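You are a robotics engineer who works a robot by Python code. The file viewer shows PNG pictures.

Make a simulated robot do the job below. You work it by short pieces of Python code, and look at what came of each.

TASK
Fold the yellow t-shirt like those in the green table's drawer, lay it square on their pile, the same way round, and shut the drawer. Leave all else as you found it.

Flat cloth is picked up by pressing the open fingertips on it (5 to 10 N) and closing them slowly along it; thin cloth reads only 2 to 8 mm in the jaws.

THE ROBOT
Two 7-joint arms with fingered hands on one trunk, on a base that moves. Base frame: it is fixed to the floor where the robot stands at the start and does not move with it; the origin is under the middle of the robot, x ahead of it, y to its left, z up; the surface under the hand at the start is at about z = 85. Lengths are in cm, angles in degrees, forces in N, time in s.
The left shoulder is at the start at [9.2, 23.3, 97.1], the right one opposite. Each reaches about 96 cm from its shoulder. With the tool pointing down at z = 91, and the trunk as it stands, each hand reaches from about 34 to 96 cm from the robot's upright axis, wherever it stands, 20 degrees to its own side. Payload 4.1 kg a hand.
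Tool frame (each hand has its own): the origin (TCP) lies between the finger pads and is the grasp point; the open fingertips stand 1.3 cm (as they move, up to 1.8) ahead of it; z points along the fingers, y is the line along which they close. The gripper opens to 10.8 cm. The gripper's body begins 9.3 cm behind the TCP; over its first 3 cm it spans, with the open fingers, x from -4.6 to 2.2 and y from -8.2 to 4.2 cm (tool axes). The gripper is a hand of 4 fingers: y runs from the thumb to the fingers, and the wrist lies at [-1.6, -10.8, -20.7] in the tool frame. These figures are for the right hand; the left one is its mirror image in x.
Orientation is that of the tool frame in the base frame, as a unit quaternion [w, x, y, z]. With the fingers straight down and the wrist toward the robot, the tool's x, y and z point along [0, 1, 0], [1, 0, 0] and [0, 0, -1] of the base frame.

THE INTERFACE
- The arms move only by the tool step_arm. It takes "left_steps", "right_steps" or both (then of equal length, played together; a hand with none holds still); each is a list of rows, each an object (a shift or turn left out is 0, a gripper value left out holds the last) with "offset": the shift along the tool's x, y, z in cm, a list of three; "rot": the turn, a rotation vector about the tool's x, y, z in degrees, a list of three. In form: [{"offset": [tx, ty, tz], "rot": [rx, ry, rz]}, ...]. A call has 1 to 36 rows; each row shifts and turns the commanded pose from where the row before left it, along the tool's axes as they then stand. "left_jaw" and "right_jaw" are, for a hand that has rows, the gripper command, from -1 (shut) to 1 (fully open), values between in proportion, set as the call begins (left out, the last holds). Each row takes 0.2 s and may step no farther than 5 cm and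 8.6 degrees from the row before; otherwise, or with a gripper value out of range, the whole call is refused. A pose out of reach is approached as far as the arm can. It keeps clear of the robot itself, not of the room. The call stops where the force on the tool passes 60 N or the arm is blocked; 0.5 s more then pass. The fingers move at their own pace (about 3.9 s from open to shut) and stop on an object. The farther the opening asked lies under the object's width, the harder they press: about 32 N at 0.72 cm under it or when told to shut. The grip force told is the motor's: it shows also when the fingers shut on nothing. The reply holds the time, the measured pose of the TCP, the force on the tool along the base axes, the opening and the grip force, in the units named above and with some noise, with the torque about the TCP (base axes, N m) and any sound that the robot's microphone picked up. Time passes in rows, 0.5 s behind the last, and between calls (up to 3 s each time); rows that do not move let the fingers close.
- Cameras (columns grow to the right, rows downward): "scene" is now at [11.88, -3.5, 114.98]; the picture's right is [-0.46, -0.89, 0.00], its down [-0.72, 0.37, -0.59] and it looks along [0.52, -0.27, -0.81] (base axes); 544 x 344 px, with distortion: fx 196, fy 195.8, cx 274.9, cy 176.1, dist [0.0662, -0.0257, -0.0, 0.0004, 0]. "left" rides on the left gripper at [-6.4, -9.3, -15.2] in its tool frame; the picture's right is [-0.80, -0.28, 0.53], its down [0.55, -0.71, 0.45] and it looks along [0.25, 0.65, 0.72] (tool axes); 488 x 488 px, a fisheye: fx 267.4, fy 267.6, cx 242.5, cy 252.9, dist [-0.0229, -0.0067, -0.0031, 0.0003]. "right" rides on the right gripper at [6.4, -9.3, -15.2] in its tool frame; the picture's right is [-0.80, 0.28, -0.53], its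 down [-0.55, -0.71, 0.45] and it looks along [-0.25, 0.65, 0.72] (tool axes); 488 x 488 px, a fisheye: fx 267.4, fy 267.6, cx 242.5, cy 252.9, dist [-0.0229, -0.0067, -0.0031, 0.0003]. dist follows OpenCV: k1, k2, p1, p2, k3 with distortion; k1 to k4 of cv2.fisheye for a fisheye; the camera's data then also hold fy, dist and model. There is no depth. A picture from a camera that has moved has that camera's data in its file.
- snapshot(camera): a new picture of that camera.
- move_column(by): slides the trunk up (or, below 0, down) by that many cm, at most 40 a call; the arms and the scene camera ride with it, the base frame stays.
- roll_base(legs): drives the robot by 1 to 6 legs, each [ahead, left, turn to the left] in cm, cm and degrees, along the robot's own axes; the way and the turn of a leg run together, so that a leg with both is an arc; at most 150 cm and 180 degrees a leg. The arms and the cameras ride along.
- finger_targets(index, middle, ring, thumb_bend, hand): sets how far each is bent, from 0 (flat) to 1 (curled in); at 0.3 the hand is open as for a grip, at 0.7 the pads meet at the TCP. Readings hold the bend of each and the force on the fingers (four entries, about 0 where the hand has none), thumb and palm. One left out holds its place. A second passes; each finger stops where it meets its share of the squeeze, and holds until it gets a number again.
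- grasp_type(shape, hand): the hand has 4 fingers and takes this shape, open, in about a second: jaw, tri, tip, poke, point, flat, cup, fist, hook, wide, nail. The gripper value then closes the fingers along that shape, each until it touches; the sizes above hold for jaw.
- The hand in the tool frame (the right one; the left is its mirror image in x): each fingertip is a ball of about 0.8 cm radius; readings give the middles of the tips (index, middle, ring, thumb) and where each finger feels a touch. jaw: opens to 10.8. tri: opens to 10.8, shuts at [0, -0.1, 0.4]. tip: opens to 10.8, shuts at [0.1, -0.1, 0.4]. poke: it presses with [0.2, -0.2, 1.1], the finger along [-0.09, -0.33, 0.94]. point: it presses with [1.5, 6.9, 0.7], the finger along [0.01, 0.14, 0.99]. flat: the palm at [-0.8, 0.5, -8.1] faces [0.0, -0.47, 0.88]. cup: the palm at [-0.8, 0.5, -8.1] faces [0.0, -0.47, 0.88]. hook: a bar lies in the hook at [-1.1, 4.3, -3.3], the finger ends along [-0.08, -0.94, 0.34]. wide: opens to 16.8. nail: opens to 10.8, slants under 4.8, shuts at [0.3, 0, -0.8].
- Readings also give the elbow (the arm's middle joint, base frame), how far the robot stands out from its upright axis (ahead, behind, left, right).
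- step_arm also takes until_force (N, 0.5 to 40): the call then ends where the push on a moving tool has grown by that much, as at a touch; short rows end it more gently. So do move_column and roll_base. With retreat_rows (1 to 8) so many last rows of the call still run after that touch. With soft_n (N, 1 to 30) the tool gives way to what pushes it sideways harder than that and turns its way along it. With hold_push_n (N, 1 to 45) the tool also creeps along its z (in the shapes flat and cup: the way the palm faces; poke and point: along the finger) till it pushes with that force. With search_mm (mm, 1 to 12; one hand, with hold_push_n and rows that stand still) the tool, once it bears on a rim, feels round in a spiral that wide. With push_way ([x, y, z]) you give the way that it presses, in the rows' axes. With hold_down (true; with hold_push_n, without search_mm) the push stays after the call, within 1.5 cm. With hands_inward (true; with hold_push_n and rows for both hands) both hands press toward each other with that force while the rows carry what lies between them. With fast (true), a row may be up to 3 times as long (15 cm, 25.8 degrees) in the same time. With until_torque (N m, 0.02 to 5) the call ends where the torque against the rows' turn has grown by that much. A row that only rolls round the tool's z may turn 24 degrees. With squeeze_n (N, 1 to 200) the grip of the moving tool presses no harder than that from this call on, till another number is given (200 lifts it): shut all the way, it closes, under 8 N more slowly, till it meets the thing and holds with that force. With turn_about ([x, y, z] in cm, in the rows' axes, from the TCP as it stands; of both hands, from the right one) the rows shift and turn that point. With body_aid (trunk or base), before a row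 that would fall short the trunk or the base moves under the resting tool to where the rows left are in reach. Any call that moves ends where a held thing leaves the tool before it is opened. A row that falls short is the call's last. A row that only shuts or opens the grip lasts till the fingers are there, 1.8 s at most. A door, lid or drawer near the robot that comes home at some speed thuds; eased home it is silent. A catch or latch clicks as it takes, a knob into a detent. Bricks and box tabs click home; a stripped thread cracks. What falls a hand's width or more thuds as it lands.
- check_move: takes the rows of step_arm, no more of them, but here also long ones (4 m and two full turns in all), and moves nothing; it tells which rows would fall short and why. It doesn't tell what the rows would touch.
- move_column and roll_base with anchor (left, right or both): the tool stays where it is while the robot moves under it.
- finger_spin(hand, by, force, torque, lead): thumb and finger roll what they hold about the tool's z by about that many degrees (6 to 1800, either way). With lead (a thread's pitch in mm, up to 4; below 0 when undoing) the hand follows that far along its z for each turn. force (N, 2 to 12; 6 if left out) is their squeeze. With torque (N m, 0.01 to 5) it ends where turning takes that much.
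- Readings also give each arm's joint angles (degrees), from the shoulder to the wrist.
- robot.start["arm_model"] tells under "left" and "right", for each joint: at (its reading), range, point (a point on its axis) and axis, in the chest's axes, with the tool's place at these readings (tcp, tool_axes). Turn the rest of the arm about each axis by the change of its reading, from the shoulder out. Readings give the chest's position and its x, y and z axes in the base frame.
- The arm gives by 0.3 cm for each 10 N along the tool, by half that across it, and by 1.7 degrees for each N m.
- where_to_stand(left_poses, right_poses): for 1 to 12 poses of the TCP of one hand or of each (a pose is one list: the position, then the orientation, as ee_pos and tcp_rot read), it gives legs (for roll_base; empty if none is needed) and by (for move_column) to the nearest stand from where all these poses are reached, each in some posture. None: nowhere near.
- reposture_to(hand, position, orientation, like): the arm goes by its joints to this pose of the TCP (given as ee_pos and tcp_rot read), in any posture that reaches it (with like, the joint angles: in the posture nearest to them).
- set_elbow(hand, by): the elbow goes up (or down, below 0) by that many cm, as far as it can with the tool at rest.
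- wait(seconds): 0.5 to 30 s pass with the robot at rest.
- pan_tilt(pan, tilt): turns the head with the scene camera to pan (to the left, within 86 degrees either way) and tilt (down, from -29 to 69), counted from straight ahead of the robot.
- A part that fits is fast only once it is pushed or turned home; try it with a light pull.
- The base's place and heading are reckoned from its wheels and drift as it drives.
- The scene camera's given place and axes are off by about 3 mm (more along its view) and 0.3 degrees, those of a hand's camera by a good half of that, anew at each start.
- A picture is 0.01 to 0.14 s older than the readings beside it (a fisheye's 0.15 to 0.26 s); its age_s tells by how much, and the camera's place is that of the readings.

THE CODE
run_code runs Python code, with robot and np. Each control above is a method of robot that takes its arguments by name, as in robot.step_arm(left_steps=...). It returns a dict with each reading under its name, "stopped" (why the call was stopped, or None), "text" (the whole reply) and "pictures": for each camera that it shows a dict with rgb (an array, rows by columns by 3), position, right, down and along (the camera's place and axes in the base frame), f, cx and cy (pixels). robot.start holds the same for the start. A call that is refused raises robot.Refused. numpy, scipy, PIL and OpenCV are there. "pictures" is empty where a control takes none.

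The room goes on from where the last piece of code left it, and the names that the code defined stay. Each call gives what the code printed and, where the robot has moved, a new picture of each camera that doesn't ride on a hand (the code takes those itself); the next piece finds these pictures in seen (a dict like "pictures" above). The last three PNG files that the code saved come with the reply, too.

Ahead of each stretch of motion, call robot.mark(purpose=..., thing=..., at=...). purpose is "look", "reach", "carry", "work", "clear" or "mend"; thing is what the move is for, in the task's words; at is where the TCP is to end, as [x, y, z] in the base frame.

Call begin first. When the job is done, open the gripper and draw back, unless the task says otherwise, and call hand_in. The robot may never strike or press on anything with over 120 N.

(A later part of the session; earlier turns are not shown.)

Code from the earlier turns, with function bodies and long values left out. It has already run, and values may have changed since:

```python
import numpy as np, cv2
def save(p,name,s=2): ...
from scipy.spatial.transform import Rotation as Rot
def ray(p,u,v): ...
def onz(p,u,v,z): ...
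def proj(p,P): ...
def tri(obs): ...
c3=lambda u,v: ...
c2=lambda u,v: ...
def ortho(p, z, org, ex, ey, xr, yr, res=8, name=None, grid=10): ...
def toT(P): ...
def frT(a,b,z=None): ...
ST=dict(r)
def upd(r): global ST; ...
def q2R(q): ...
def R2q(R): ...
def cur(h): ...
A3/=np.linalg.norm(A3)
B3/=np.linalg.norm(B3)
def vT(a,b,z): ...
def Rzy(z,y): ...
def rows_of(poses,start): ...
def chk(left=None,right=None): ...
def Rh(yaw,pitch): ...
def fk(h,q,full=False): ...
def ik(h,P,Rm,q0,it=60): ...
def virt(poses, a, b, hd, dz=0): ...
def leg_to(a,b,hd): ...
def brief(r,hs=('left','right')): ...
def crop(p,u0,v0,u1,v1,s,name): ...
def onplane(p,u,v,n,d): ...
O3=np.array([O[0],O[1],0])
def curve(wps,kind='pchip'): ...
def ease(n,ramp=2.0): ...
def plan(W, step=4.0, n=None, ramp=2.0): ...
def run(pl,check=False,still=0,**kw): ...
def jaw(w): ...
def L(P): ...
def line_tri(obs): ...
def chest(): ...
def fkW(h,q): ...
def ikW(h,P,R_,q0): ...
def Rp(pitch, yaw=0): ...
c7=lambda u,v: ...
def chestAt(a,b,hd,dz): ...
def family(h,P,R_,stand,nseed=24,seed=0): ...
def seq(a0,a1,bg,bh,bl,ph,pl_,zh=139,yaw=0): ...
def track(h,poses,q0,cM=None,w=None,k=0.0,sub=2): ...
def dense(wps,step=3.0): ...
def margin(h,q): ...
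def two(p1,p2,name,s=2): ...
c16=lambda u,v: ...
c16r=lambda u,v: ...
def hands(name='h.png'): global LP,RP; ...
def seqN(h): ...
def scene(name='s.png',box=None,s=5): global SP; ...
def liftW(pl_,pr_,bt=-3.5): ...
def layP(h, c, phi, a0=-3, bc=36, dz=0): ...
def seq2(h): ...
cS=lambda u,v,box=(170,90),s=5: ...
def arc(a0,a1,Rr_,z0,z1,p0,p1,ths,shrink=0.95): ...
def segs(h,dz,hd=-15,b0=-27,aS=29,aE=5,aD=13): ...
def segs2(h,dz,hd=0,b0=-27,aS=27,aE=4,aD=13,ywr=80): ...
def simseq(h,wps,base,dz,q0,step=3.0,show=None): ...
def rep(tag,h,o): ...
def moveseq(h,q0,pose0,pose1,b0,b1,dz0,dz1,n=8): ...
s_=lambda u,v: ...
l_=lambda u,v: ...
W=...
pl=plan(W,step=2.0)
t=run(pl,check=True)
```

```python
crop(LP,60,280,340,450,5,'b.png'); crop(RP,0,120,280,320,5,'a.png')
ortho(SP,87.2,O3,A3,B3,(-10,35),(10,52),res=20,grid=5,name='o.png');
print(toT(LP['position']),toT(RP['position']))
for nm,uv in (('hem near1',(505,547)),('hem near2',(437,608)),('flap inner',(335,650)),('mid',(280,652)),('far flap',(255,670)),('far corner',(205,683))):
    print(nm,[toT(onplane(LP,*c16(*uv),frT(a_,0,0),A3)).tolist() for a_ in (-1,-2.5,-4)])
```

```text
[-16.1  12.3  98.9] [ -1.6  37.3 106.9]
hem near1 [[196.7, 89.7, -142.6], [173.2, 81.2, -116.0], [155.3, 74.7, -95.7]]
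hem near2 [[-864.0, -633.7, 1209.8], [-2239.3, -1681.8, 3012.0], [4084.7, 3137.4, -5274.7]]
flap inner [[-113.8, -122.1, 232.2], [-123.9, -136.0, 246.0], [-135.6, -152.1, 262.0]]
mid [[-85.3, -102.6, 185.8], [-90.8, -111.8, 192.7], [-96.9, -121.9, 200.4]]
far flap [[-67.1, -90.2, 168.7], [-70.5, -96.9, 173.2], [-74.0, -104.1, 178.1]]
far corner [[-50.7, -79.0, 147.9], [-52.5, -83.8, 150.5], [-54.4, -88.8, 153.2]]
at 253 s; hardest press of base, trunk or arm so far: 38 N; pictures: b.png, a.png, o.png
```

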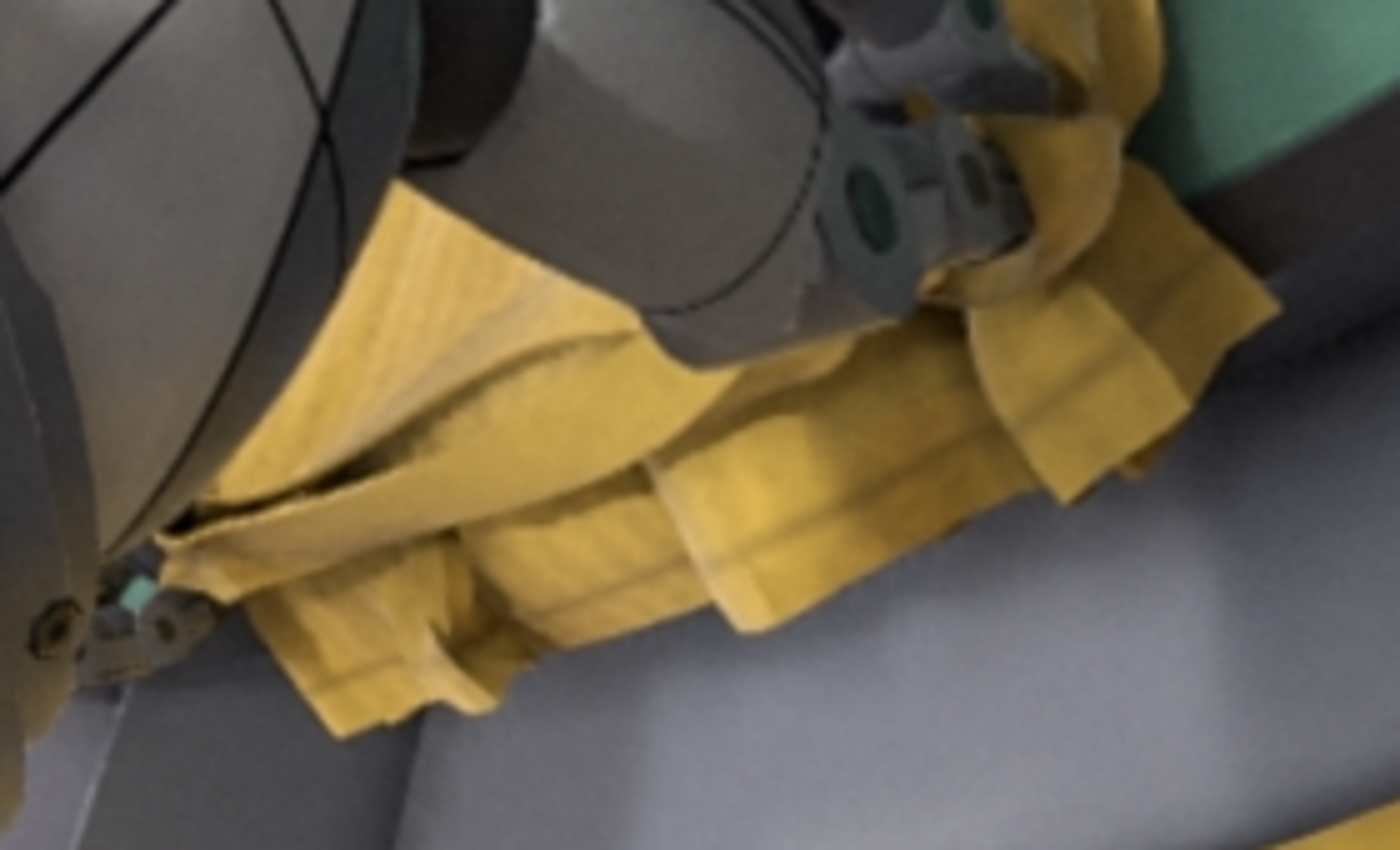

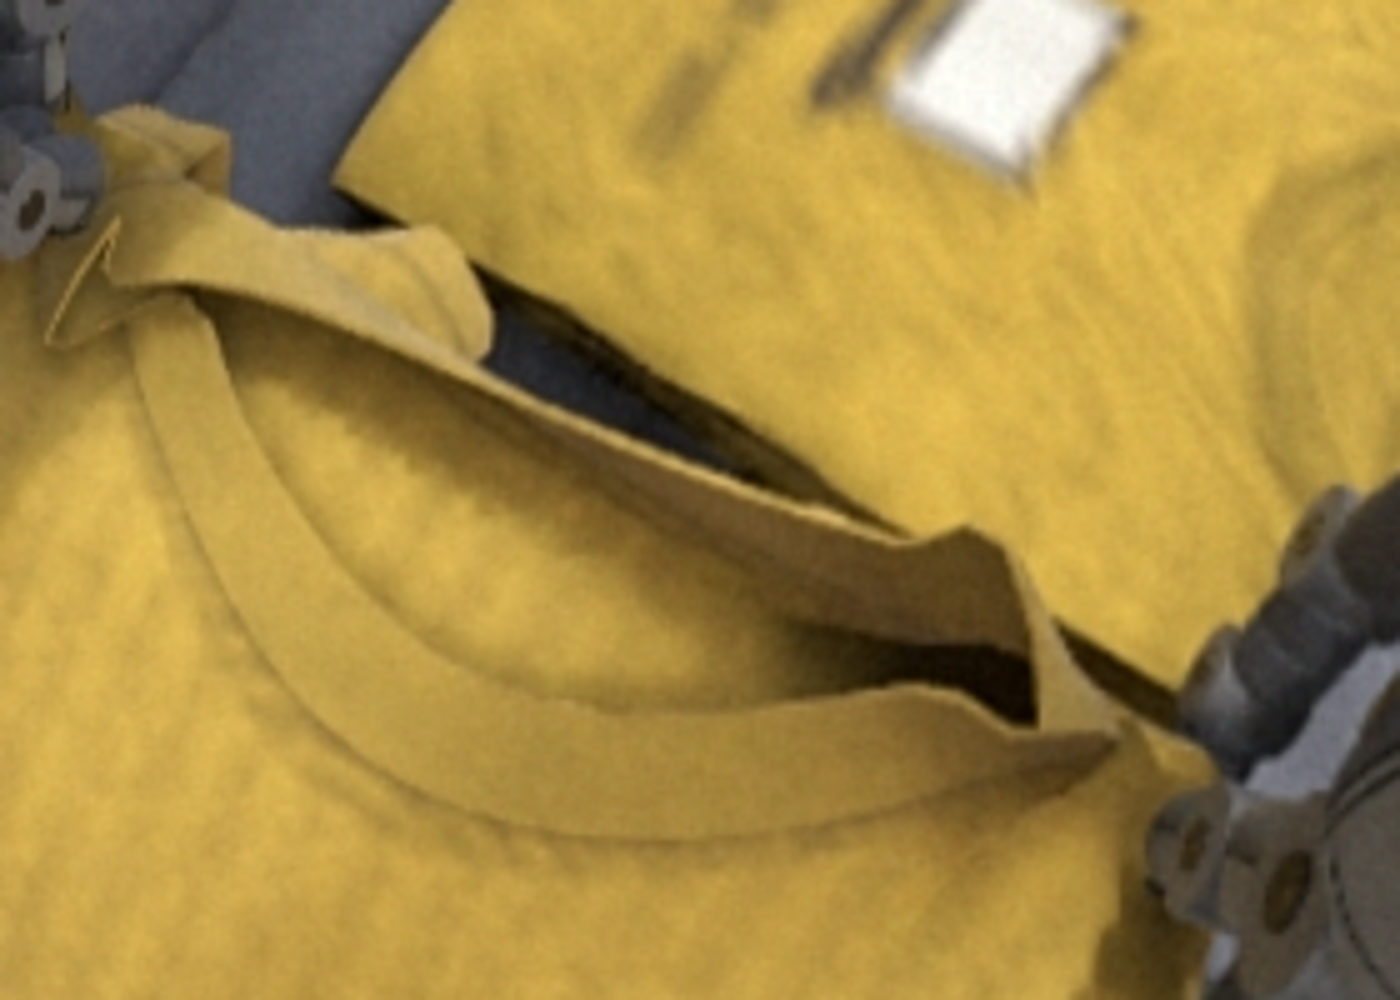

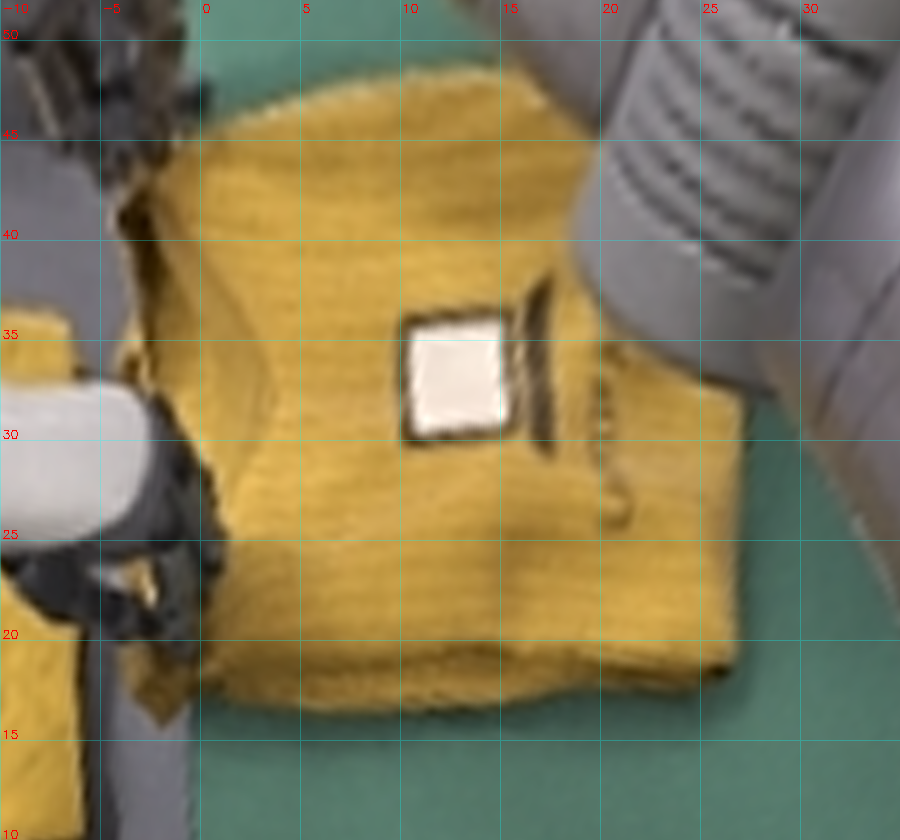

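```python
def ona(p,u,v,a_):
    o,d=ray(p,u,v); t=((frT(a_,0,0)-o)@A3)/(d@A3); return toT(o+d*t)
for nm,uv in (('hem near1',(505,547)),('hem near2',(437,608)),('flap inner',(335,650)),('mid',(280,652)),('far flap',(255,670)),('far corner',(205,683))):
    print(nm,[ona(LP,*c16(*uv),a_).tolist() for a_ in (-1,-2.5,-4)])
print('table edge top',ona(LP,*c16(520,490),-0.3),ona(LP,*c16(700,362),-0.3),'slab bottom',ona(LP,*c16(600,478),-0.3))
def Rr(pitch,yaw,roll=0):  # roll: lean about the horizontal axis that the tool's y projects on
    ax=Rot.from_euler('z',yaw,degrees=True).apply(B3); return Rot.from_rotvec(ax*np.radians(roll))*Rp(pitch,yaw)
def pair(ca,cb,z,yaw,pitch,sep=21,toe=0):
    d=Rot.from_euler('z',yaw,degrees=True).apply(A3)*sep/2; c=frT(ca,cb,z)
    return {'left':(c-d,Rp(pitch,yaw-toe)),'right':(c+d,Rp(pitch,yaw+toe))}
def fullseq(h,pg=-78,toe=0):
    b1={'left':20.1,'right':43.7}[h]
    if h=='left': w=[(frT(-17,b1+4,93),Rp(25,-86)),(frT(-16,22,96),Rp(0,-40)),(frT(-13,21.5,94),Rp(-20,20)),(frT(-10,21.5,88),Rp(-55,70-toe))]
    else: w=[(frT(-17,b1+4,93),Rp(-30,88))]
    g=[pair(-7,32,83,90,pg,toe=toe),pair(1,32,84,90,pg,toe=toe),pair(-2.3,32,85.5,90,pg,toe=toe)]
    c=[pair(-4,32,100,90,-45,toe=toe),pair(-8,31,117,85,-10,toe=toe),pair(-16,24,116,45,0,toe=toe),pair(-21,18,108,0,0,toe=toe),pair(-21,22,97,0,-5,toe=toe),pair(-21,36,84,0,-20,toe=toe),pair(-21,46,74,0,-35,toe=toe)]
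    return w+[x[h] for x in g],[g[-1][h]]+[x[h] for x in c]
res=[]
for ba in (-13,-18,-23):
 for bb in (-28.8,-24):
  for hd in (0,-15):
   for dz in (22,30,38):
    row=[ba,bb,hd,dz]
    for h in ('left','right'):
        w1,w2=fullseq(h,toe=8)
        ps,o1=simseq(h,w1,(ba,bb,hd),dz,ST[h+'_joint angles'],step=5); ps,o2=simseq(h,w2,(ba,bb,hd),dz,o1[-1][0],step=5)
        og=o1[-4:]
        row+=[h[0],round(max(x[1] for x in og),1),min(margin(h,x[0]) for x in og),int(og[-1][0][3]),toT(og[-1][2][3]).round().tolist(),'|',round(max(x[1] for x in o2),1),min(margin(h,x[0]) for x in o2)]
    print(*row)
```

```text
hem near1 [[-1.0, 17.9, 81.7], [-2.5, 17.3, 83.4], [-4.0, 16.8, 85.1]]
hem near2 [[-1.0, 23.9, 79.0], [-2.5, 22.7, 81.0], [-4.0, 21.6, 82.9]]
flap inner [[-1.0, 33.2, 78.2], [-2.5, 31.1, 80.2], [-4.0, 29.1, 82.3]]
mid [[-1.0, 37.5, 79.8], [-2.5, 35.0, 81.7], [-4.0, 32.6, 83.6]]
far flap [[-1.0, 42.8, 78.1], [-2.5, 39.8, 80.2], [-4.0, 36.8, 82.2]]
far corner [[-1.0, 52.4, 77.3], [-2.5, 48.4, 79.5], [-4.0, 44.5, 81.6]]
table edge top [-0.3 15.5 84.3] [-0.3  4.2 85. ] slab bottom [-0.3 11.7 82.1]
-13 -28.8 0 22 l 0.0 (8, 7) 116 [-52.0, 9.0, 98.0] | 9.4 (1, 4) r 3.3 (16, 2) 47 [0.0, 17.0, 112.0] | 14.9 (1, 4)
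-13 -28.8 0 30 l 0.0 (23, 7) 108 [-48.0, 2.0, 96.0] | 15.3 (1, 4) r 8.1 (10, 2) 15 [-7.0, 11.0, 112.0] | 121.3 (1, 1)
-13 -28.8 0 38 l 0.0 (31, 2) 96 [-41.0, -5.0, 98.0] | 26.4 (1, 4) r 24.6 (24, 3) 31 [2.0, 16.0, 124.0] | 16.0 (1, 4)
-13 -28.8 -15 22 l 0.0 (1, 7) 128 [-53.0, 13.0, 99.0] | 17.5 (1, 4) r 19.1 (17, 2) 29 [2.0, 11.0, 120.0] | 17.5 (1, 2)
-13 -28.8 -15 30 l 0.0 (18, 7) 119 [-49.0, 4.0, 96.0] | 22.4 (1, 4) r 14.9 (15, 2) 29 [3.0, 11.0, 121.0] | 11.5 (9, 4)
-13 -28.8 -15 38 l 0.0 (35, 4) 108 [-42.0, -4.0, 97.0] | 20.7 (1, 4) r 14.5 (12, 2) 26 [4.0, 9.0, 122.0] | 106.7 (1, 1)
-13 -24 0 22 l 0.0 (3, 7) 124 [-52.0, 11.0, 95.0] | 16.8 (1, 4) r 0.0 (8, 6) 66 [6.0, 22.0, 110.0] | 6.2 (1, 4)
-13 -24 0 30 l 0.0 (20, 7) 115 [-48.0, 3.0, 94.0] | 20.2 (1, 4) r 0.0 (12, 6) 53 [4.0, 20.0, 111.0] | 6.3 (1, 4)
-13 -24 0 38 l 0.0 (31, 2) 104 [-42.0, -4.0, 97.0] | 17.6 (1, 4) r 12.4 (12, 2) 23 [-5.0, 15.0, 116.0] | 7.2 (1, 4)
-13 -24 -15 22 l 0.1 (1, 7) 135 [-52.0, 13.0, 93.0] | 25.2 (1, 4) r 15.2 (1, 2) 21 [-5.0, 12.0, 109.0] | 7.6 (1, 2)
-13 -24 -15 30 l 0.0 (14, 7) 126 [-50.0, 6.0, 94.0] | 33.3 (1, 3) r 18.0 (1, 2) 19 [-3.0, 11.0, 113.0] | 12.8 (1, 2)
-13 -24 -15 38 l 0.0 (28, 4) 114 [-44.0, -2.0, 97.0] | 31.8 (1, 3) r 23.1 (12, 2) 24 [3.0, 14.0, 123.0] | 17.8 (3, 2)
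-18 -28.8 0 22 l 0.0 (7, 7) 112 [-52.0, 10.0, 96.0] | 8.2 (1, 4) r 0.0 (10, 6) 56 [3.0, 17.0, 108.0] | 4.3 (1, 4)
-18 -28.8 0 30 l 0.0 (22, 7) 103 [-48.0, 3.0, 95.0] | 9.6 (1, 4) r 6.1 (15, 2) 42 [-2.0, 16.0, 114.0] | 6.7 (1, 4)
-18 -28.8 0 38 l 0.0 (24, 2) 91 [-41.0, -4.0, 98.0] | 22.9 (1, 4) r 7.1 (8, 4) 17 [-9.0, 10.0, 114.0] | 125.0 (1, 1)
-18 -28.8 -15 22 l 0.1 (1, 7) 124 [-53.0, 13.0, 95.0] | 17.2 (1, 4) r 23.6 (1, 2) 12 [-8.0, 8.0, 107.0] | 113.1 (1, 1)
-18 -28.8 -15 30 l 0.0 (17, 7) 115 [-49.0, 5.0, 94.0] | 21.2 (1, 4) r 20.4 (18, 2) 28 [0.0, 12.0, 123.0] | 16.9 (4, 4)
-18 -28.8 -15 38 l 0.0 (34, 2) 104 [-43.0, -3.0, 97.0] | 17.8 (1, 4) r 12.4 (17, 2) 30 [2.0, 11.0, 124.0] | 109.4 (1, 1)
-18 -24 0 22 l 0.0 (1, 7) 120 [-52.0, 12.0, 93.0] | 15.4 (1, 4) r 0.0 (8, 6) 74 [6.0, 23.0, 111.0] | 9.6 (1, 4)
-18 -24 0 30 l 0.0 (18, 7) 111 [-48.0, 4.0, 93.0] | 18.2 (1, 4) r 0.0 (13, 6) 63 [4.0, 21.0, 112.0] | 10.0 (1, 4)
-18 -24 0 38 l 0.0 (25, 2) 99 [-42.0, -4.0, 97.0] | 14.6 (1, 4) r 2.5 (15, 2) 46 [-1.0, 19.0, 118.0] | 7.5 (1, 4)
-18 -24 -15 22 l 0.1 (1, 7) 130 [-51.0, 13.0, 89.0] | 24.9 (1, 4) r 0.8 (4, 2) 47 [-1.0, 16.0, 113.0] | 14.7 (1, 2)
-18 -24 -15 30 l 0.0 (12, 7) 122 [-50.0, 7.0, 93.0] | 32.6 (1, 3) r 18.1 (1, 2) 27 [-6.0, 13.0, 114.0] | 22.6 (1, 2)
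-18 -24 -15 38 l 0.0 (31, 4) 110 [-45.0, -1.0, 96.0] | 28.2 (1, 3) r 23.0 (17, 2) 29 [1.0, 16.0, 126.0] | 26.5 (1, 2)
-23 -28.8 0 22 l 0.0 (6, 7) 107 [-52.0, 10.0, 95.0] | 6.0 (1, 4) r 0.0 (12, 6) 64 [2.0, 18.0, 110.0] | 6.5 (1, 4)
-23 -28.8 0 30 l 0.0 (21, 7) 98 [-48.0, 3.0, 95.0] | 7.1 (1, 4) r 0.0 (17, 6) 50 [-1.0, 16.0, 111.0] | 17.2 (1, 4)
-23 -28.8 0 38 l 0.0 (18, 2) 85 [-42.0, -4.0, 99.0] | 10.8 (1, 4) r 16.9 (13, 4) 17 [-11.0, 12.0, 116.0] | 130.4 (1, 1)
-23 -28.8 -15 22 l 0.1 (1, 7) 119 [-52.0, 13.0, 92.0] | 15.3 (1, 4) r 17.6 (1, 2) 25 [-8.0, 10.0, 111.0] | 9.8 (2, 4)
-23 -28.8 -15 30 l 0.0 (15, 7) 110 [-49.0, 6.0, 93.0] | 18.5 (1, 4) r 13.7 (12, 2) 29 [-7.0, 10.0, 115.0] | 11.8 (2, 4)
-23 -28.8 -15 38 l 0.0 (28, 2) 98 [-43.0, -3.0, 97.0] | 14.7 (1, 4) r 20.1 (18, 2) 25 [-2.0, 11.0, 124.0] | 27.5 (2, 2)
-23 -24 0 22 l 0.0 (1, 7) 114 [-52.0, 13.0, 92.0] | 12.5 (1, 4) r 0.0 (9, 6) 80 [6.0, 22.0, 111.0] | 12.4 (1, 4)
-23 -24 0 30 l 0.0 (17, 7) 105 [-49.0, 5.0, 93.0] | 14.7 (1, 4) r 0.0 (13, 6) 70 [4.0, 21.0, 113.0] | 13.4 (1, 4)
-23 -24 0 38 l 0.0 (18, 2) 93 [-43.0, -3.0, 97.0] | 19.3 (1, 4) r 0.0 (20, 6) 53 [0.0, 18.0, 115.0] | 14.5 (1, 4)
-23 -24 -15 22 l 0.1 (1, 7) 125 [-50.0, 13.0, 87.0] | 22.0 (1, 4) r 0.0 (14, 2) 55 [1.0, 16.0, 109.0] | 11.9 (1, 4)
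-23 -24 -15 30 l 0.0 (10, 7) 117 [-50.0, 8.0, 92.0] | 28.8 (1, 4) r 2.2 (1, 2) 3 [-13.0, 10.0, 109.0] | 114.4 (1, 1)
-23 -24 -15 38 l 0.0 (29, 2) 105 [-45.0, -1.0, 96.0] | 23.2 (1, 3) r 9.4 (1, 2) 13 [-11.0, 9.0, 115.0] | 116.9 (1, 1)
at 253 s; hardest press of base, trunk or arm so far: 38 N; pictures: none, as the robot has not moved
```

```python
def fullseq(h,pg=-78,toe=0):
    b1={'left':20.1,'right':43.7}[h]
    if h=='left': w=[(frT(-21,b1+4,88),Rp(10,-60)),(frT(-17,22,92),Rp(0,-20)),(frT(-13,21.5,92),Rp(-20,20)),(frT(-10,21.5,88),Rp(-55,70-toe))]
    else: w=[(frT(-21,b1+4,88),Rp(-30,88))]
    g=[pair(-7,32,83,90,pg,toe=toe),pair(1,32,84,90,pg,toe=toe),pair(-2.3,32,85.5,90,pg,toe=toe)]
    c=[pair(-4,32,100,90,-55,toe=toe),pair(-8,32,116,85,-40,toe=toe),pair(-16,27,115,45,-38,toe=toe),pair(-21,17,105,0,-38,toe=toe),pair(-21,22,96,0,-35,toe=toe),pair(-21,36,84,0,-30,toe=toe),pair(-21,46,74,0,-30,toe=toe)]
    return w+[x[h] for x in g],[g[-1][h]]+[x[h] for x in c]
for ba in (-19,-22,-25):
 for bb in (-28.8,-26,-24):
   for dz in (22,26,30):
    row=[ba,bb,dz]
    for h in ('left','right'):
        w1,w2=fullseq(h,toe=8)
        ps,o1=simseq(h,w1,(ba,bb,0),dz,ST[h+'_joint angles'],step=5); ps,o2=simseq(h,w2,(ba,bb,0),dz,o1[-1][0],step=5)
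        og=o1[-4:]
        row+=[h[0],round(max(x[1] for x in og),1),min(margin(h,x[0]) for x in og),int(og[-1][0][3]),toT(og[-1][2][3]).round().tolist(),'|',round(max(x[1] for x in o2),1),min(margin(h,x[0]) for x in o2),int(o2[-1][0][3])]
    print(*row)
```

```text
-19 -28.8 22 l 0.0 (10, 7) 111 [-50.0, 8.0, 92.0] | 0.8 (1, 7) 48 r 0.0 (15, 6) 59 [2.0, 18.0, 111.0] | 0.0 (10, 6) 43
-19 -28.8 26 l 0.0 (17, 7) 106 [-48.0, 4.0, 92.0] | 0.9 (1, 6) 37 r 0.0 (19, 6) 53 [0.0, 17.0, 113.0] | 0.0 (13, 6) 28
-19 -28.8 30 l 0.0 (25, 7) 102 [-46.0, 0.0, 93.0] | 1.0 (1, 6) 12 r 5.5 (20, 2) 45 [-2.0, 17.0, 116.0] | 10.0 (17, 4) 22
-19 -26 22 l 0.0 (7, 7) 115 [-51.0, 9.0, 91.0] | 1.6 (1, 6) 62 r 0.0 (9, 6) 69 [5.0, 21.0, 110.0] | 0.0 (8, 6) 59
-19 -26 26 l 0.0 (14, 7) 111 [-49.0, 6.0, 92.0] | 1.8 (1, 6) 55 r 0.0 (11, 6) 64 [4.0, 20.0, 110.0] | 0.0 (9, 6) 52
-19 -26 30 l 0.0 (22, 7) 106 [-47.0, 2.0, 93.0] | 1.6 (1, 6) 46 r 0.0 (12, 6) 56 [2.0, 18.0, 111.0] | 0.0 (7, 6) 41
-19 -24 22 l 0.0 (5, 7) 118 [-51.0, 10.0, 90.0] | 2.2 (1, 6) 69 r 0.0 (8, 6) 76 [6.0, 23.0, 111.0] | 0.0 (9, 6) 67
-19 -24 26 l 0.0 (12, 7) 114 [-50.0, 7.0, 91.0] | 2.3 (1, 6) 64 r 0.0 (10, 6) 71 [6.0, 22.0, 111.0] | 0.0 (9, 4) 61
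-19 -24 30 l 0.0 (19, 7) 110 [-48.0, 3.0, 92.0] | 2.2 (1, 6) 56 r 0.0 (12, 6) 65 [4.0, 21.0, 112.0] | 0.0 (8, 4) 53
-22 -28.8 22 l 0.0 (10, 7) 107 [-50.0, 8.0, 92.0] | 1.1 (1, 6) 45 r 130.8 (1, 1) 3 [8.0, -18.0, 159.0] | 123.2 (1, 1) 3
-22 -28.8 26 l 0.0 (17, 7) 103 [-48.0, 4.0, 92.0] | 1.1 (1, 6) 32 r 0.0 (17, 6) 58 [1.0, 17.0, 112.0] | 0.0 (11, 6) 36
-22 -28.8 30 l 0.0 (25, 7) 98 [-46.0, 1.0, 93.0] | 1.2 (1, 6) 16 r 0.0 (20, 2) 51 [-1.0, 17.0, 114.0] | 0.6 (10, 4) 12
-22 -26 22 l 0.0 (6, 7) 112 [-51.0, 10.0, 91.0] | 2.0 (1, 6) 60 r 0.0 (10, 6) 73 [5.0, 20.0, 110.0] | 0.0 (9, 6) 61
-22 -26 26 l 0.0 (13, 7) 108 [-49.0, 6.0, 91.0] | 2.0 (1, 6) 53 r 0.0 (12, 6) 68 [4.0, 20.0, 111.0] | 0.0 (10, 6) 55
-22 -26 30 l 0.0 (21, 7) 103 [-47.0, 2.0, 92.0] | 1.8 (1, 6) 43 r 0.0 (14, 6) 61 [2.0, 19.0, 112.0] | 0.0 (10, 4) 45
-22 -24 22 l 0.0 (4, 7) 115 [-51.0, 11.0, 90.0] | 2.4 (1, 6) 68 r 0.0 (9, 6) 79 [6.0, 22.0, 111.0] | 0.0 (8, 4) 69
-22 -24 26 l 0.0 (11, 7) 111 [-50.0, 7.0, 91.0] | 2.6 (1, 6) 62 r 0.0 (11, 6) 74 [5.0, 22.0, 112.0] | 0.0 (7, 4) 63
-22 -24 30 l 0.0 (19, 7) 106 [-48.0, 4.0, 92.0] | 2.5 (1, 6) 54 r 0.0 (13, 6) 69 [4.0, 21.0, 112.0] | 0.0 (7, 4) 56
-25 -28.8 22 l 0.0 (10, 7) 104 [-50.0, 8.0, 91.0] | 1.2 (1, 6) 40 r 0.0 (11, 6) 66 [2.0, 17.0, 109.0] | 0.0 (7, 6) 50
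-25 -28.8 26 l 0.0 (17, 7) 99 [-48.0, 4.0, 92.0] | 1.3 (1, 6) 20 r 0.0 (13, 6) 61 [1.0, 16.0, 110.0] | 0.0 (7, 6) 40
-25 -28.8 30 l 0.0 (22, 2) 94 [-46.0, 1.0, 93.0] | 2.4 (1, 6) 24 r 0.0 (20, 6) 55 [-1.0, 16.0, 113.0] | 0.5 (12, 4) 14
-25 -26 22 l 0.0 (6, 7) 108 [-51.0, 10.0, 90.0] | 2.2 (1, 6) 57 r 0.0 (11, 6) 76 [5.0, 20.0, 111.0] | 0.0 (9, 6) 63
-25 -26 26 l 0.0 (13, 7) 104 [-49.0, 6.0, 91.0] | 2.2 (1, 6) 49 r 0.0 (12, 6) 71 [4.0, 20.0, 111.0] | 0.0 (9, 4) 57
-25 -26 30 l 0.0 (22, 7) 99 [-47.0, 2.0, 93.0] | 2.0 (1, 6) 37 r 0.0 (15, 6) 65 [2.0, 19.0, 112.0] | 0.0 (9, 4) 48
-25 -24 22 l 0.0 (4, 7) 111 [-51.0, 11.0, 90.0] | 2.7 (1, 6) 65 r 0.0 (9, 6) 82 [6.0, 22.0, 111.0] | 0.0 (7, 4) 71
-25 -24 26 l 0.0 (11, 7) 107 [-50.0, 8.0, 91.0] | 2.9 (1, 6) 59 r 0.0 (11, 6) 78 [5.0, 22.0, 112.0] | 0.0 (6, 4) 65
-25 -24 30 l 0.0 (19, 7) 102 [-48.0, 4.0, 92.0] | 2.5 (1, 6) 51 r 0.0 (14, 6) 72 [4.0, 21.0, 113.0] | 0.0 (5, 4) 58
at 253 s; hardest press of base, trunk or arm so far: 38 N; pictures: none, as the robot has not moved
```

```python
Pl,Rl=cur('left'); Pr,Rr_=cur('right')
first={'left':[(frT(-2.3,19.8,88.8),Rl),(frT(-2.7,19.7,88.6),Rl)]+[(frT(-2.8,19.7,88.6),Rl)]*4,
       'right':[(frT(-2.4,43.8,88.8),Rr_),(frT(-2.8,43.9,88.6),Rr_)]+[(frT(-2.9,43.9,88.6),Rr_)]*4}
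def plan_from(S,W,**kw):
    global cur
    old=cur
    try:
        cur=lambda h:S[h]
        return plan(W,**kw)
    finally: cur=old
W={'left':[(frT(-5.0,19.5,92),Rp(22,-82)),(frT(-5.5,19.5,100),Rp(10,-50))],
   'right':[(frT(-5.0,43.5,92),Rp(-32,88)),(frT(-5.5,41.5,99),Rp(-40,90))]}
p2=plan_from({h:first[h][-1] for h in first},W,step=2.0)
pl={h:first[h]+p2[h] for h in first}
t=run(pl,check=True); print(len(pl['left']),t.split('\n')[0])
if t.startswith('every'):
    robot.mark(purpose='clear',thing='collar end of the yellow t-shirt',at=L(W['left'][-1][0]))
    r=run(pl,left_jaw=1,right_jaw=1); brief(r)
    hands('h.png'); scene(box=(200,110,360,230),s=7)
```

```text
18 every row is in reach
t 257.6 stopped None
left T [ -5.5  19.4 100.1] F [1.4, -0.1, -0.2] w 10.72 g 0.1 ff [0.0, 0.0, 0.0, 0.1, 0.1, 0.0] q [39.0, 41.2, -66.6, 134.1, 20.5, -65.1, 44.4] elb [-49.5   2.9 111.3]
right T [-5.3 41.5 99. ] F [-1.8, 1.0, 0.2] w 10.53 g 0.0 ff [0.0, 0.0, 0.1, 0.0, 0.0, 0.0] q [74.8, 8.8, -64.1, 54.5, 68.7, -90.5, -32.7] elb [ 12.7  16.9 124. ]
base T [ -5.2 -28.8] 0.5 chest z 133.08 {}
at 258 s; hardest press of base, trunk or arm so far: 38 N; pictures: scene, h.png, s.png
```

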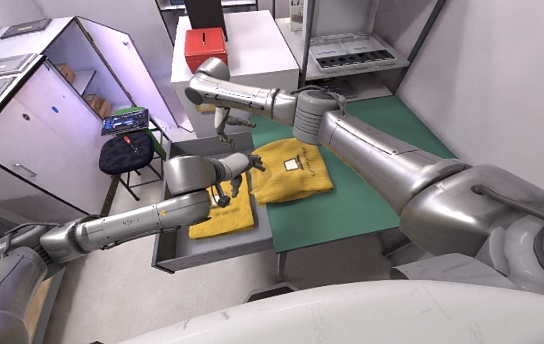

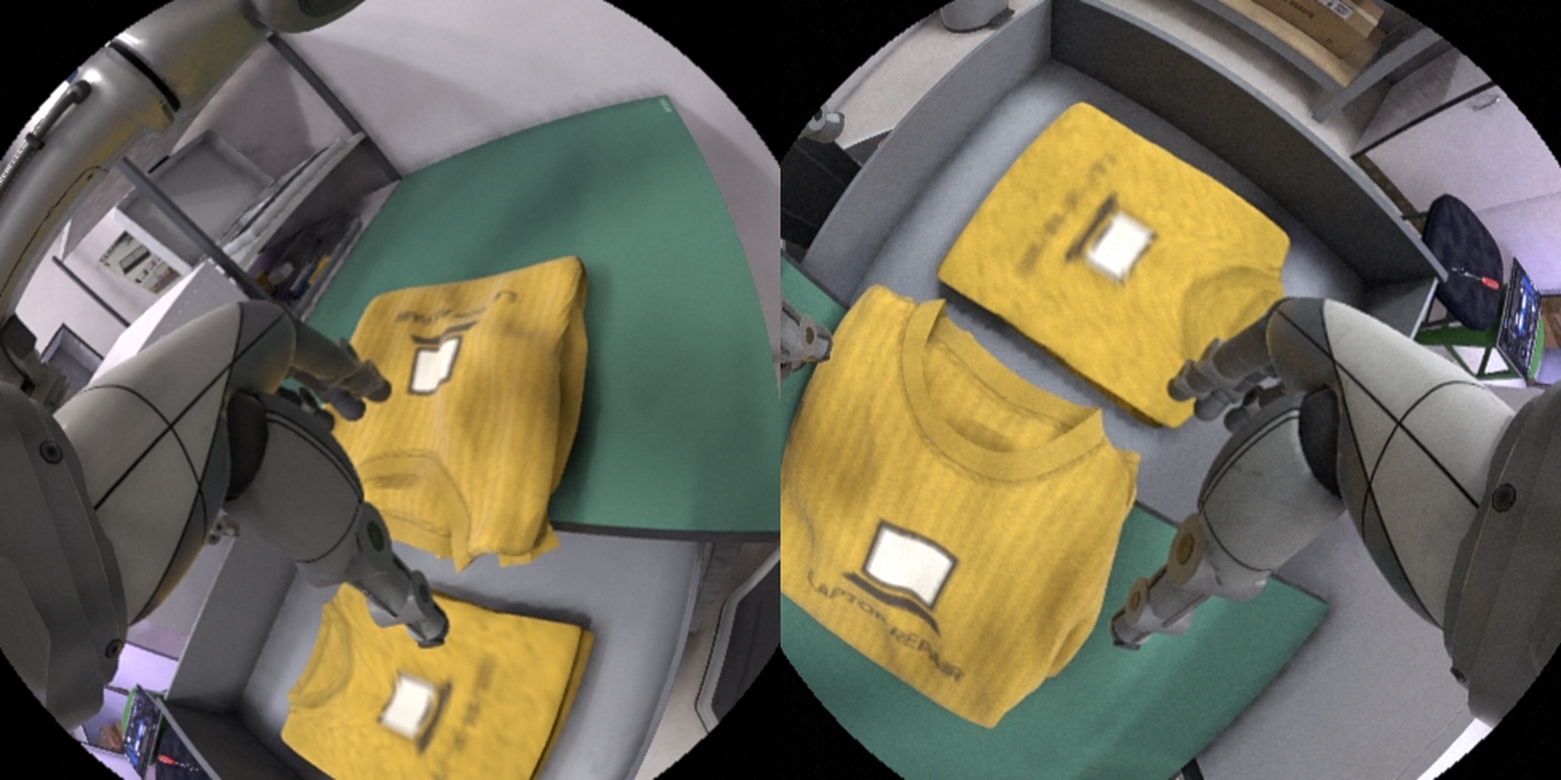

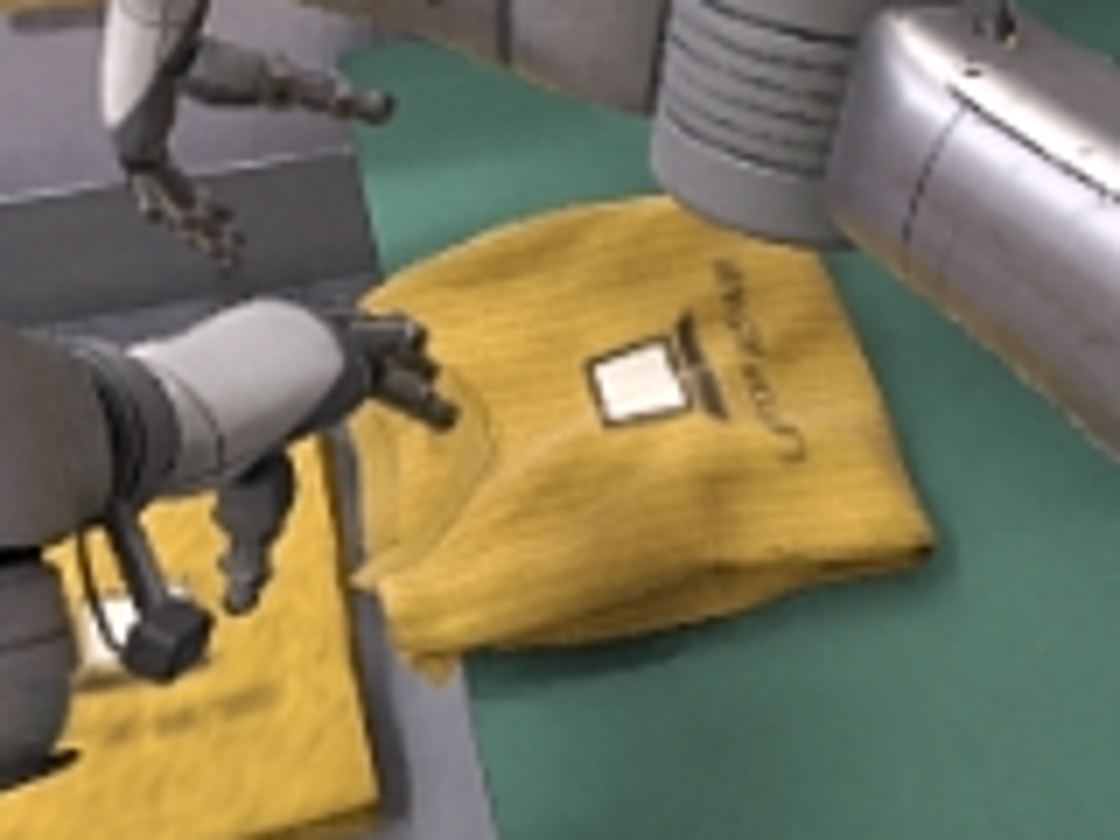

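```python
L11,R11,S11=LP,RP,SP
robot.mark(purpose='reach',thing='collar end of the folded t-shirt',at=L(cur('left')[0]+vT(-15.8,2.8,-9)))
r=upd(robot.roll_base(legs=[leg_to(-21,-26,0)])); brief(r)
hands('h0.png'); L12,R12=LP,RP
scene(); S12=SP
if not r['stopped']:
    r=upd(robot.move_column(by=-9)); brief(r)
hands('h.png'); scene(box=(200,110,400,260),s=6)
```

```text
t 259.7 stopped None
left T [-21.3  22.3 100.1] F [-0.8, -0.8, 1.9] w 10.72 g 0.1 ff [0.0, 0.0, 0.1, 0.0, 0.0, 0.0] q [39.0, 41.2, -66.6, 134.0, 20.5, -65.1, 44.4] elb [-65.3   5.9 111.3]
right T [-21.   44.3  99. ] F [-1.6, 0.4, -0.8] w 10.53 g 0.0 ff [0.1, 0.0, 0.1, 0.1, 0.0, 0.0] q [74.8, 8.7, -64.2, 54.2, 68.8, -90.6, -32.7] elb [ -3.3  19.7 124.1]
base T [-21.3 -26.4] 0.2 chest z 133.08 {}
t 261.4 stopped None
left T [-21.3  22.2  91.2] F [-0.1, 0.4, 2.8] w 10.72 g 0.0 ff [0.0, 0.0, 0.1, 0.0, 0.1, 0.0] q [39.0, 41.3, -66.5, 134.2, 20.6, -65.1, 44.4] elb [-65.3   5.9 102.3]
right T [-20.9  44.3  90.1] F [-1.0, 1.0, -0.1] w 10.53 g 0.0 ff [0.0, 0.1, 0.1, 0.0, 0.0, 0.0] q [74.8, 8.6, -63.9, 54.3, 68.5, -90.9, -32.8] elb [ -3.3  19.7 115. ]
base T [-21.3 -26.4] 0.2 chest z 124.09 {}
at 261 s; hardest press of base, trunk or arm so far: 38 N; pictures: scene, h0.png, h.png, s.png
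```

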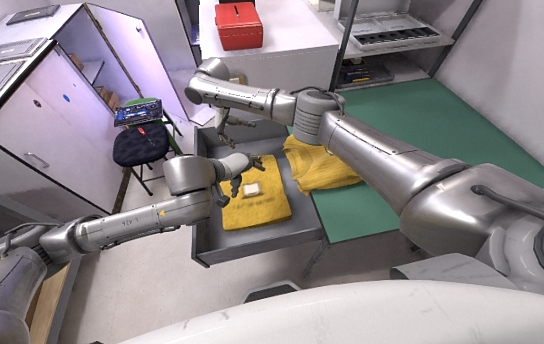

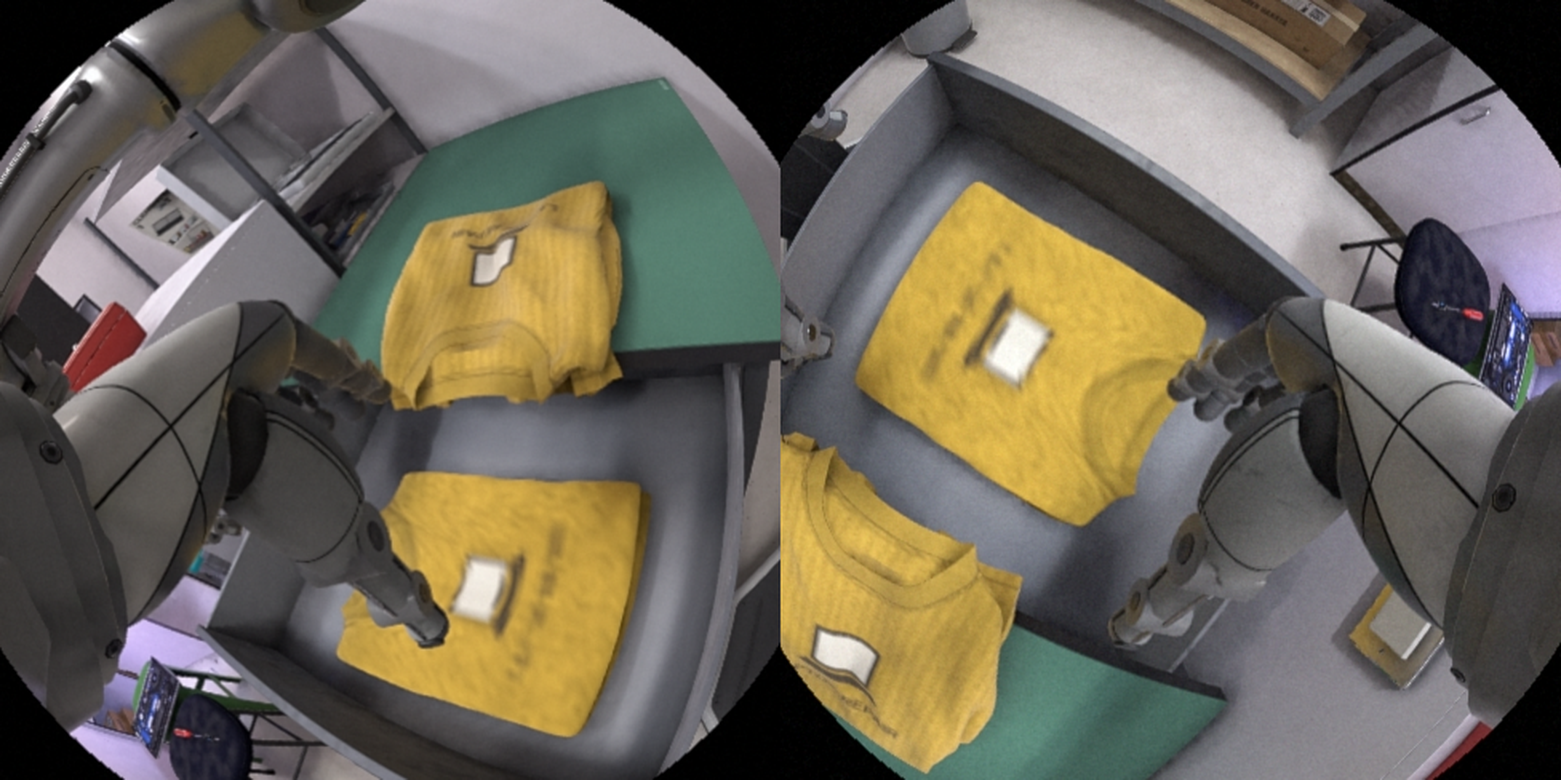

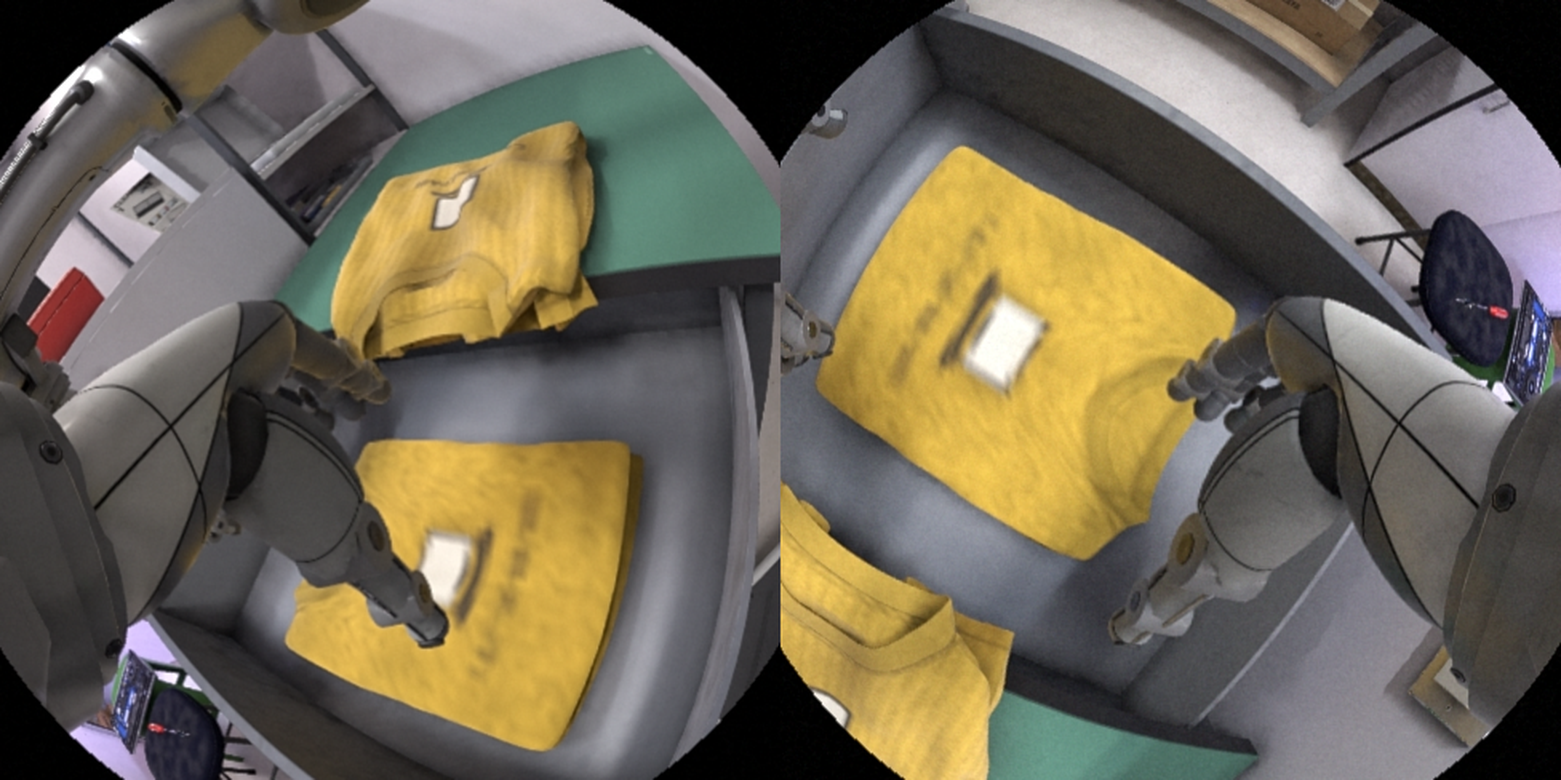

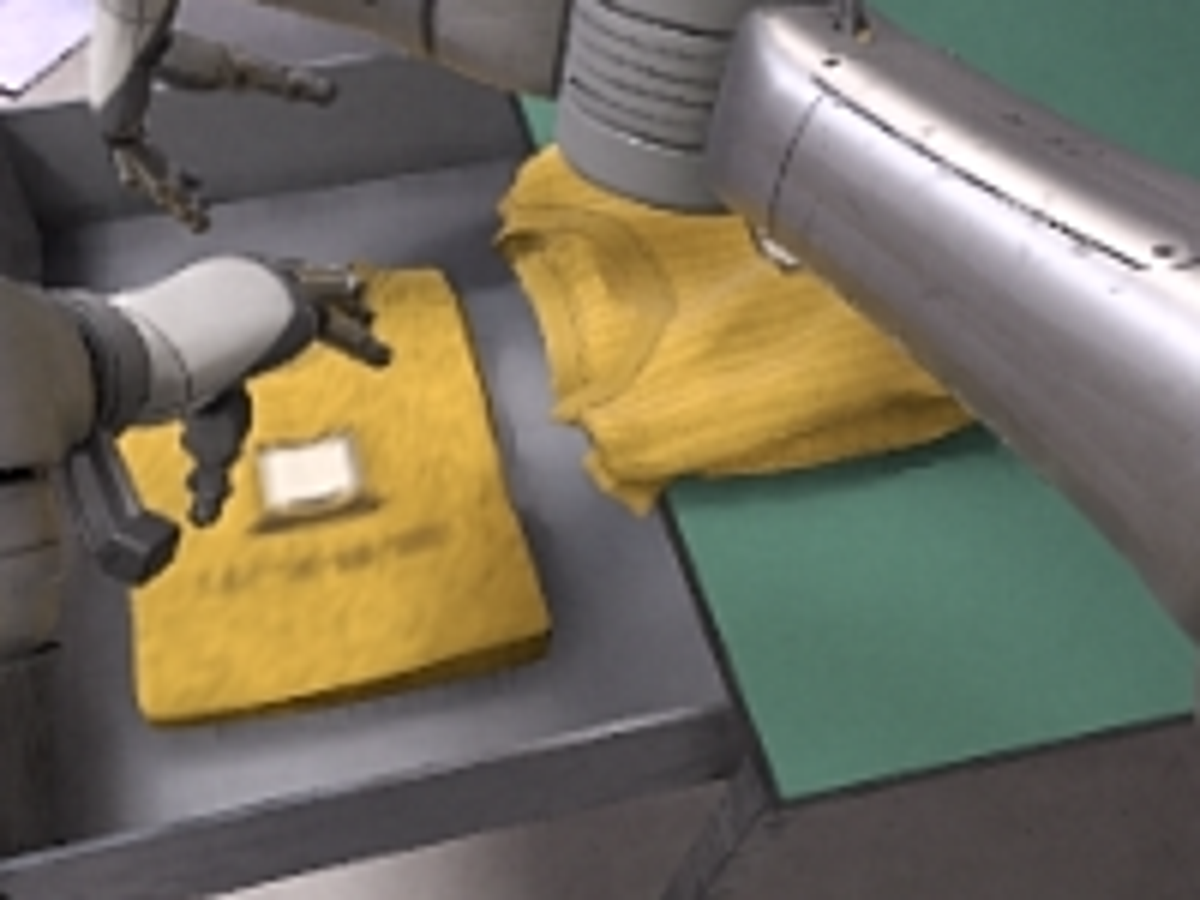

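```python
L13,R13,S13=LP,RP,SP
crop(L13,190,130,400,250,7,'a.png'); crop(L12,225,180,415,290,7,'b.png'); crop(R12,0,250,180,430,6,'c.png')
print(toT(L13['position']),toT(L12['position']),toT(R12['position']),toT(R13['position']))
```

```text
[-26.2   9.6 104.5] [-26.1   9.6 113.4] [-23.7  38.1 116.7] [-23.7  38.  107.8]
at 261 s; hardest press of base, trunk or arm so far: 38 N; pictures: a.png, b.png, c.png
```

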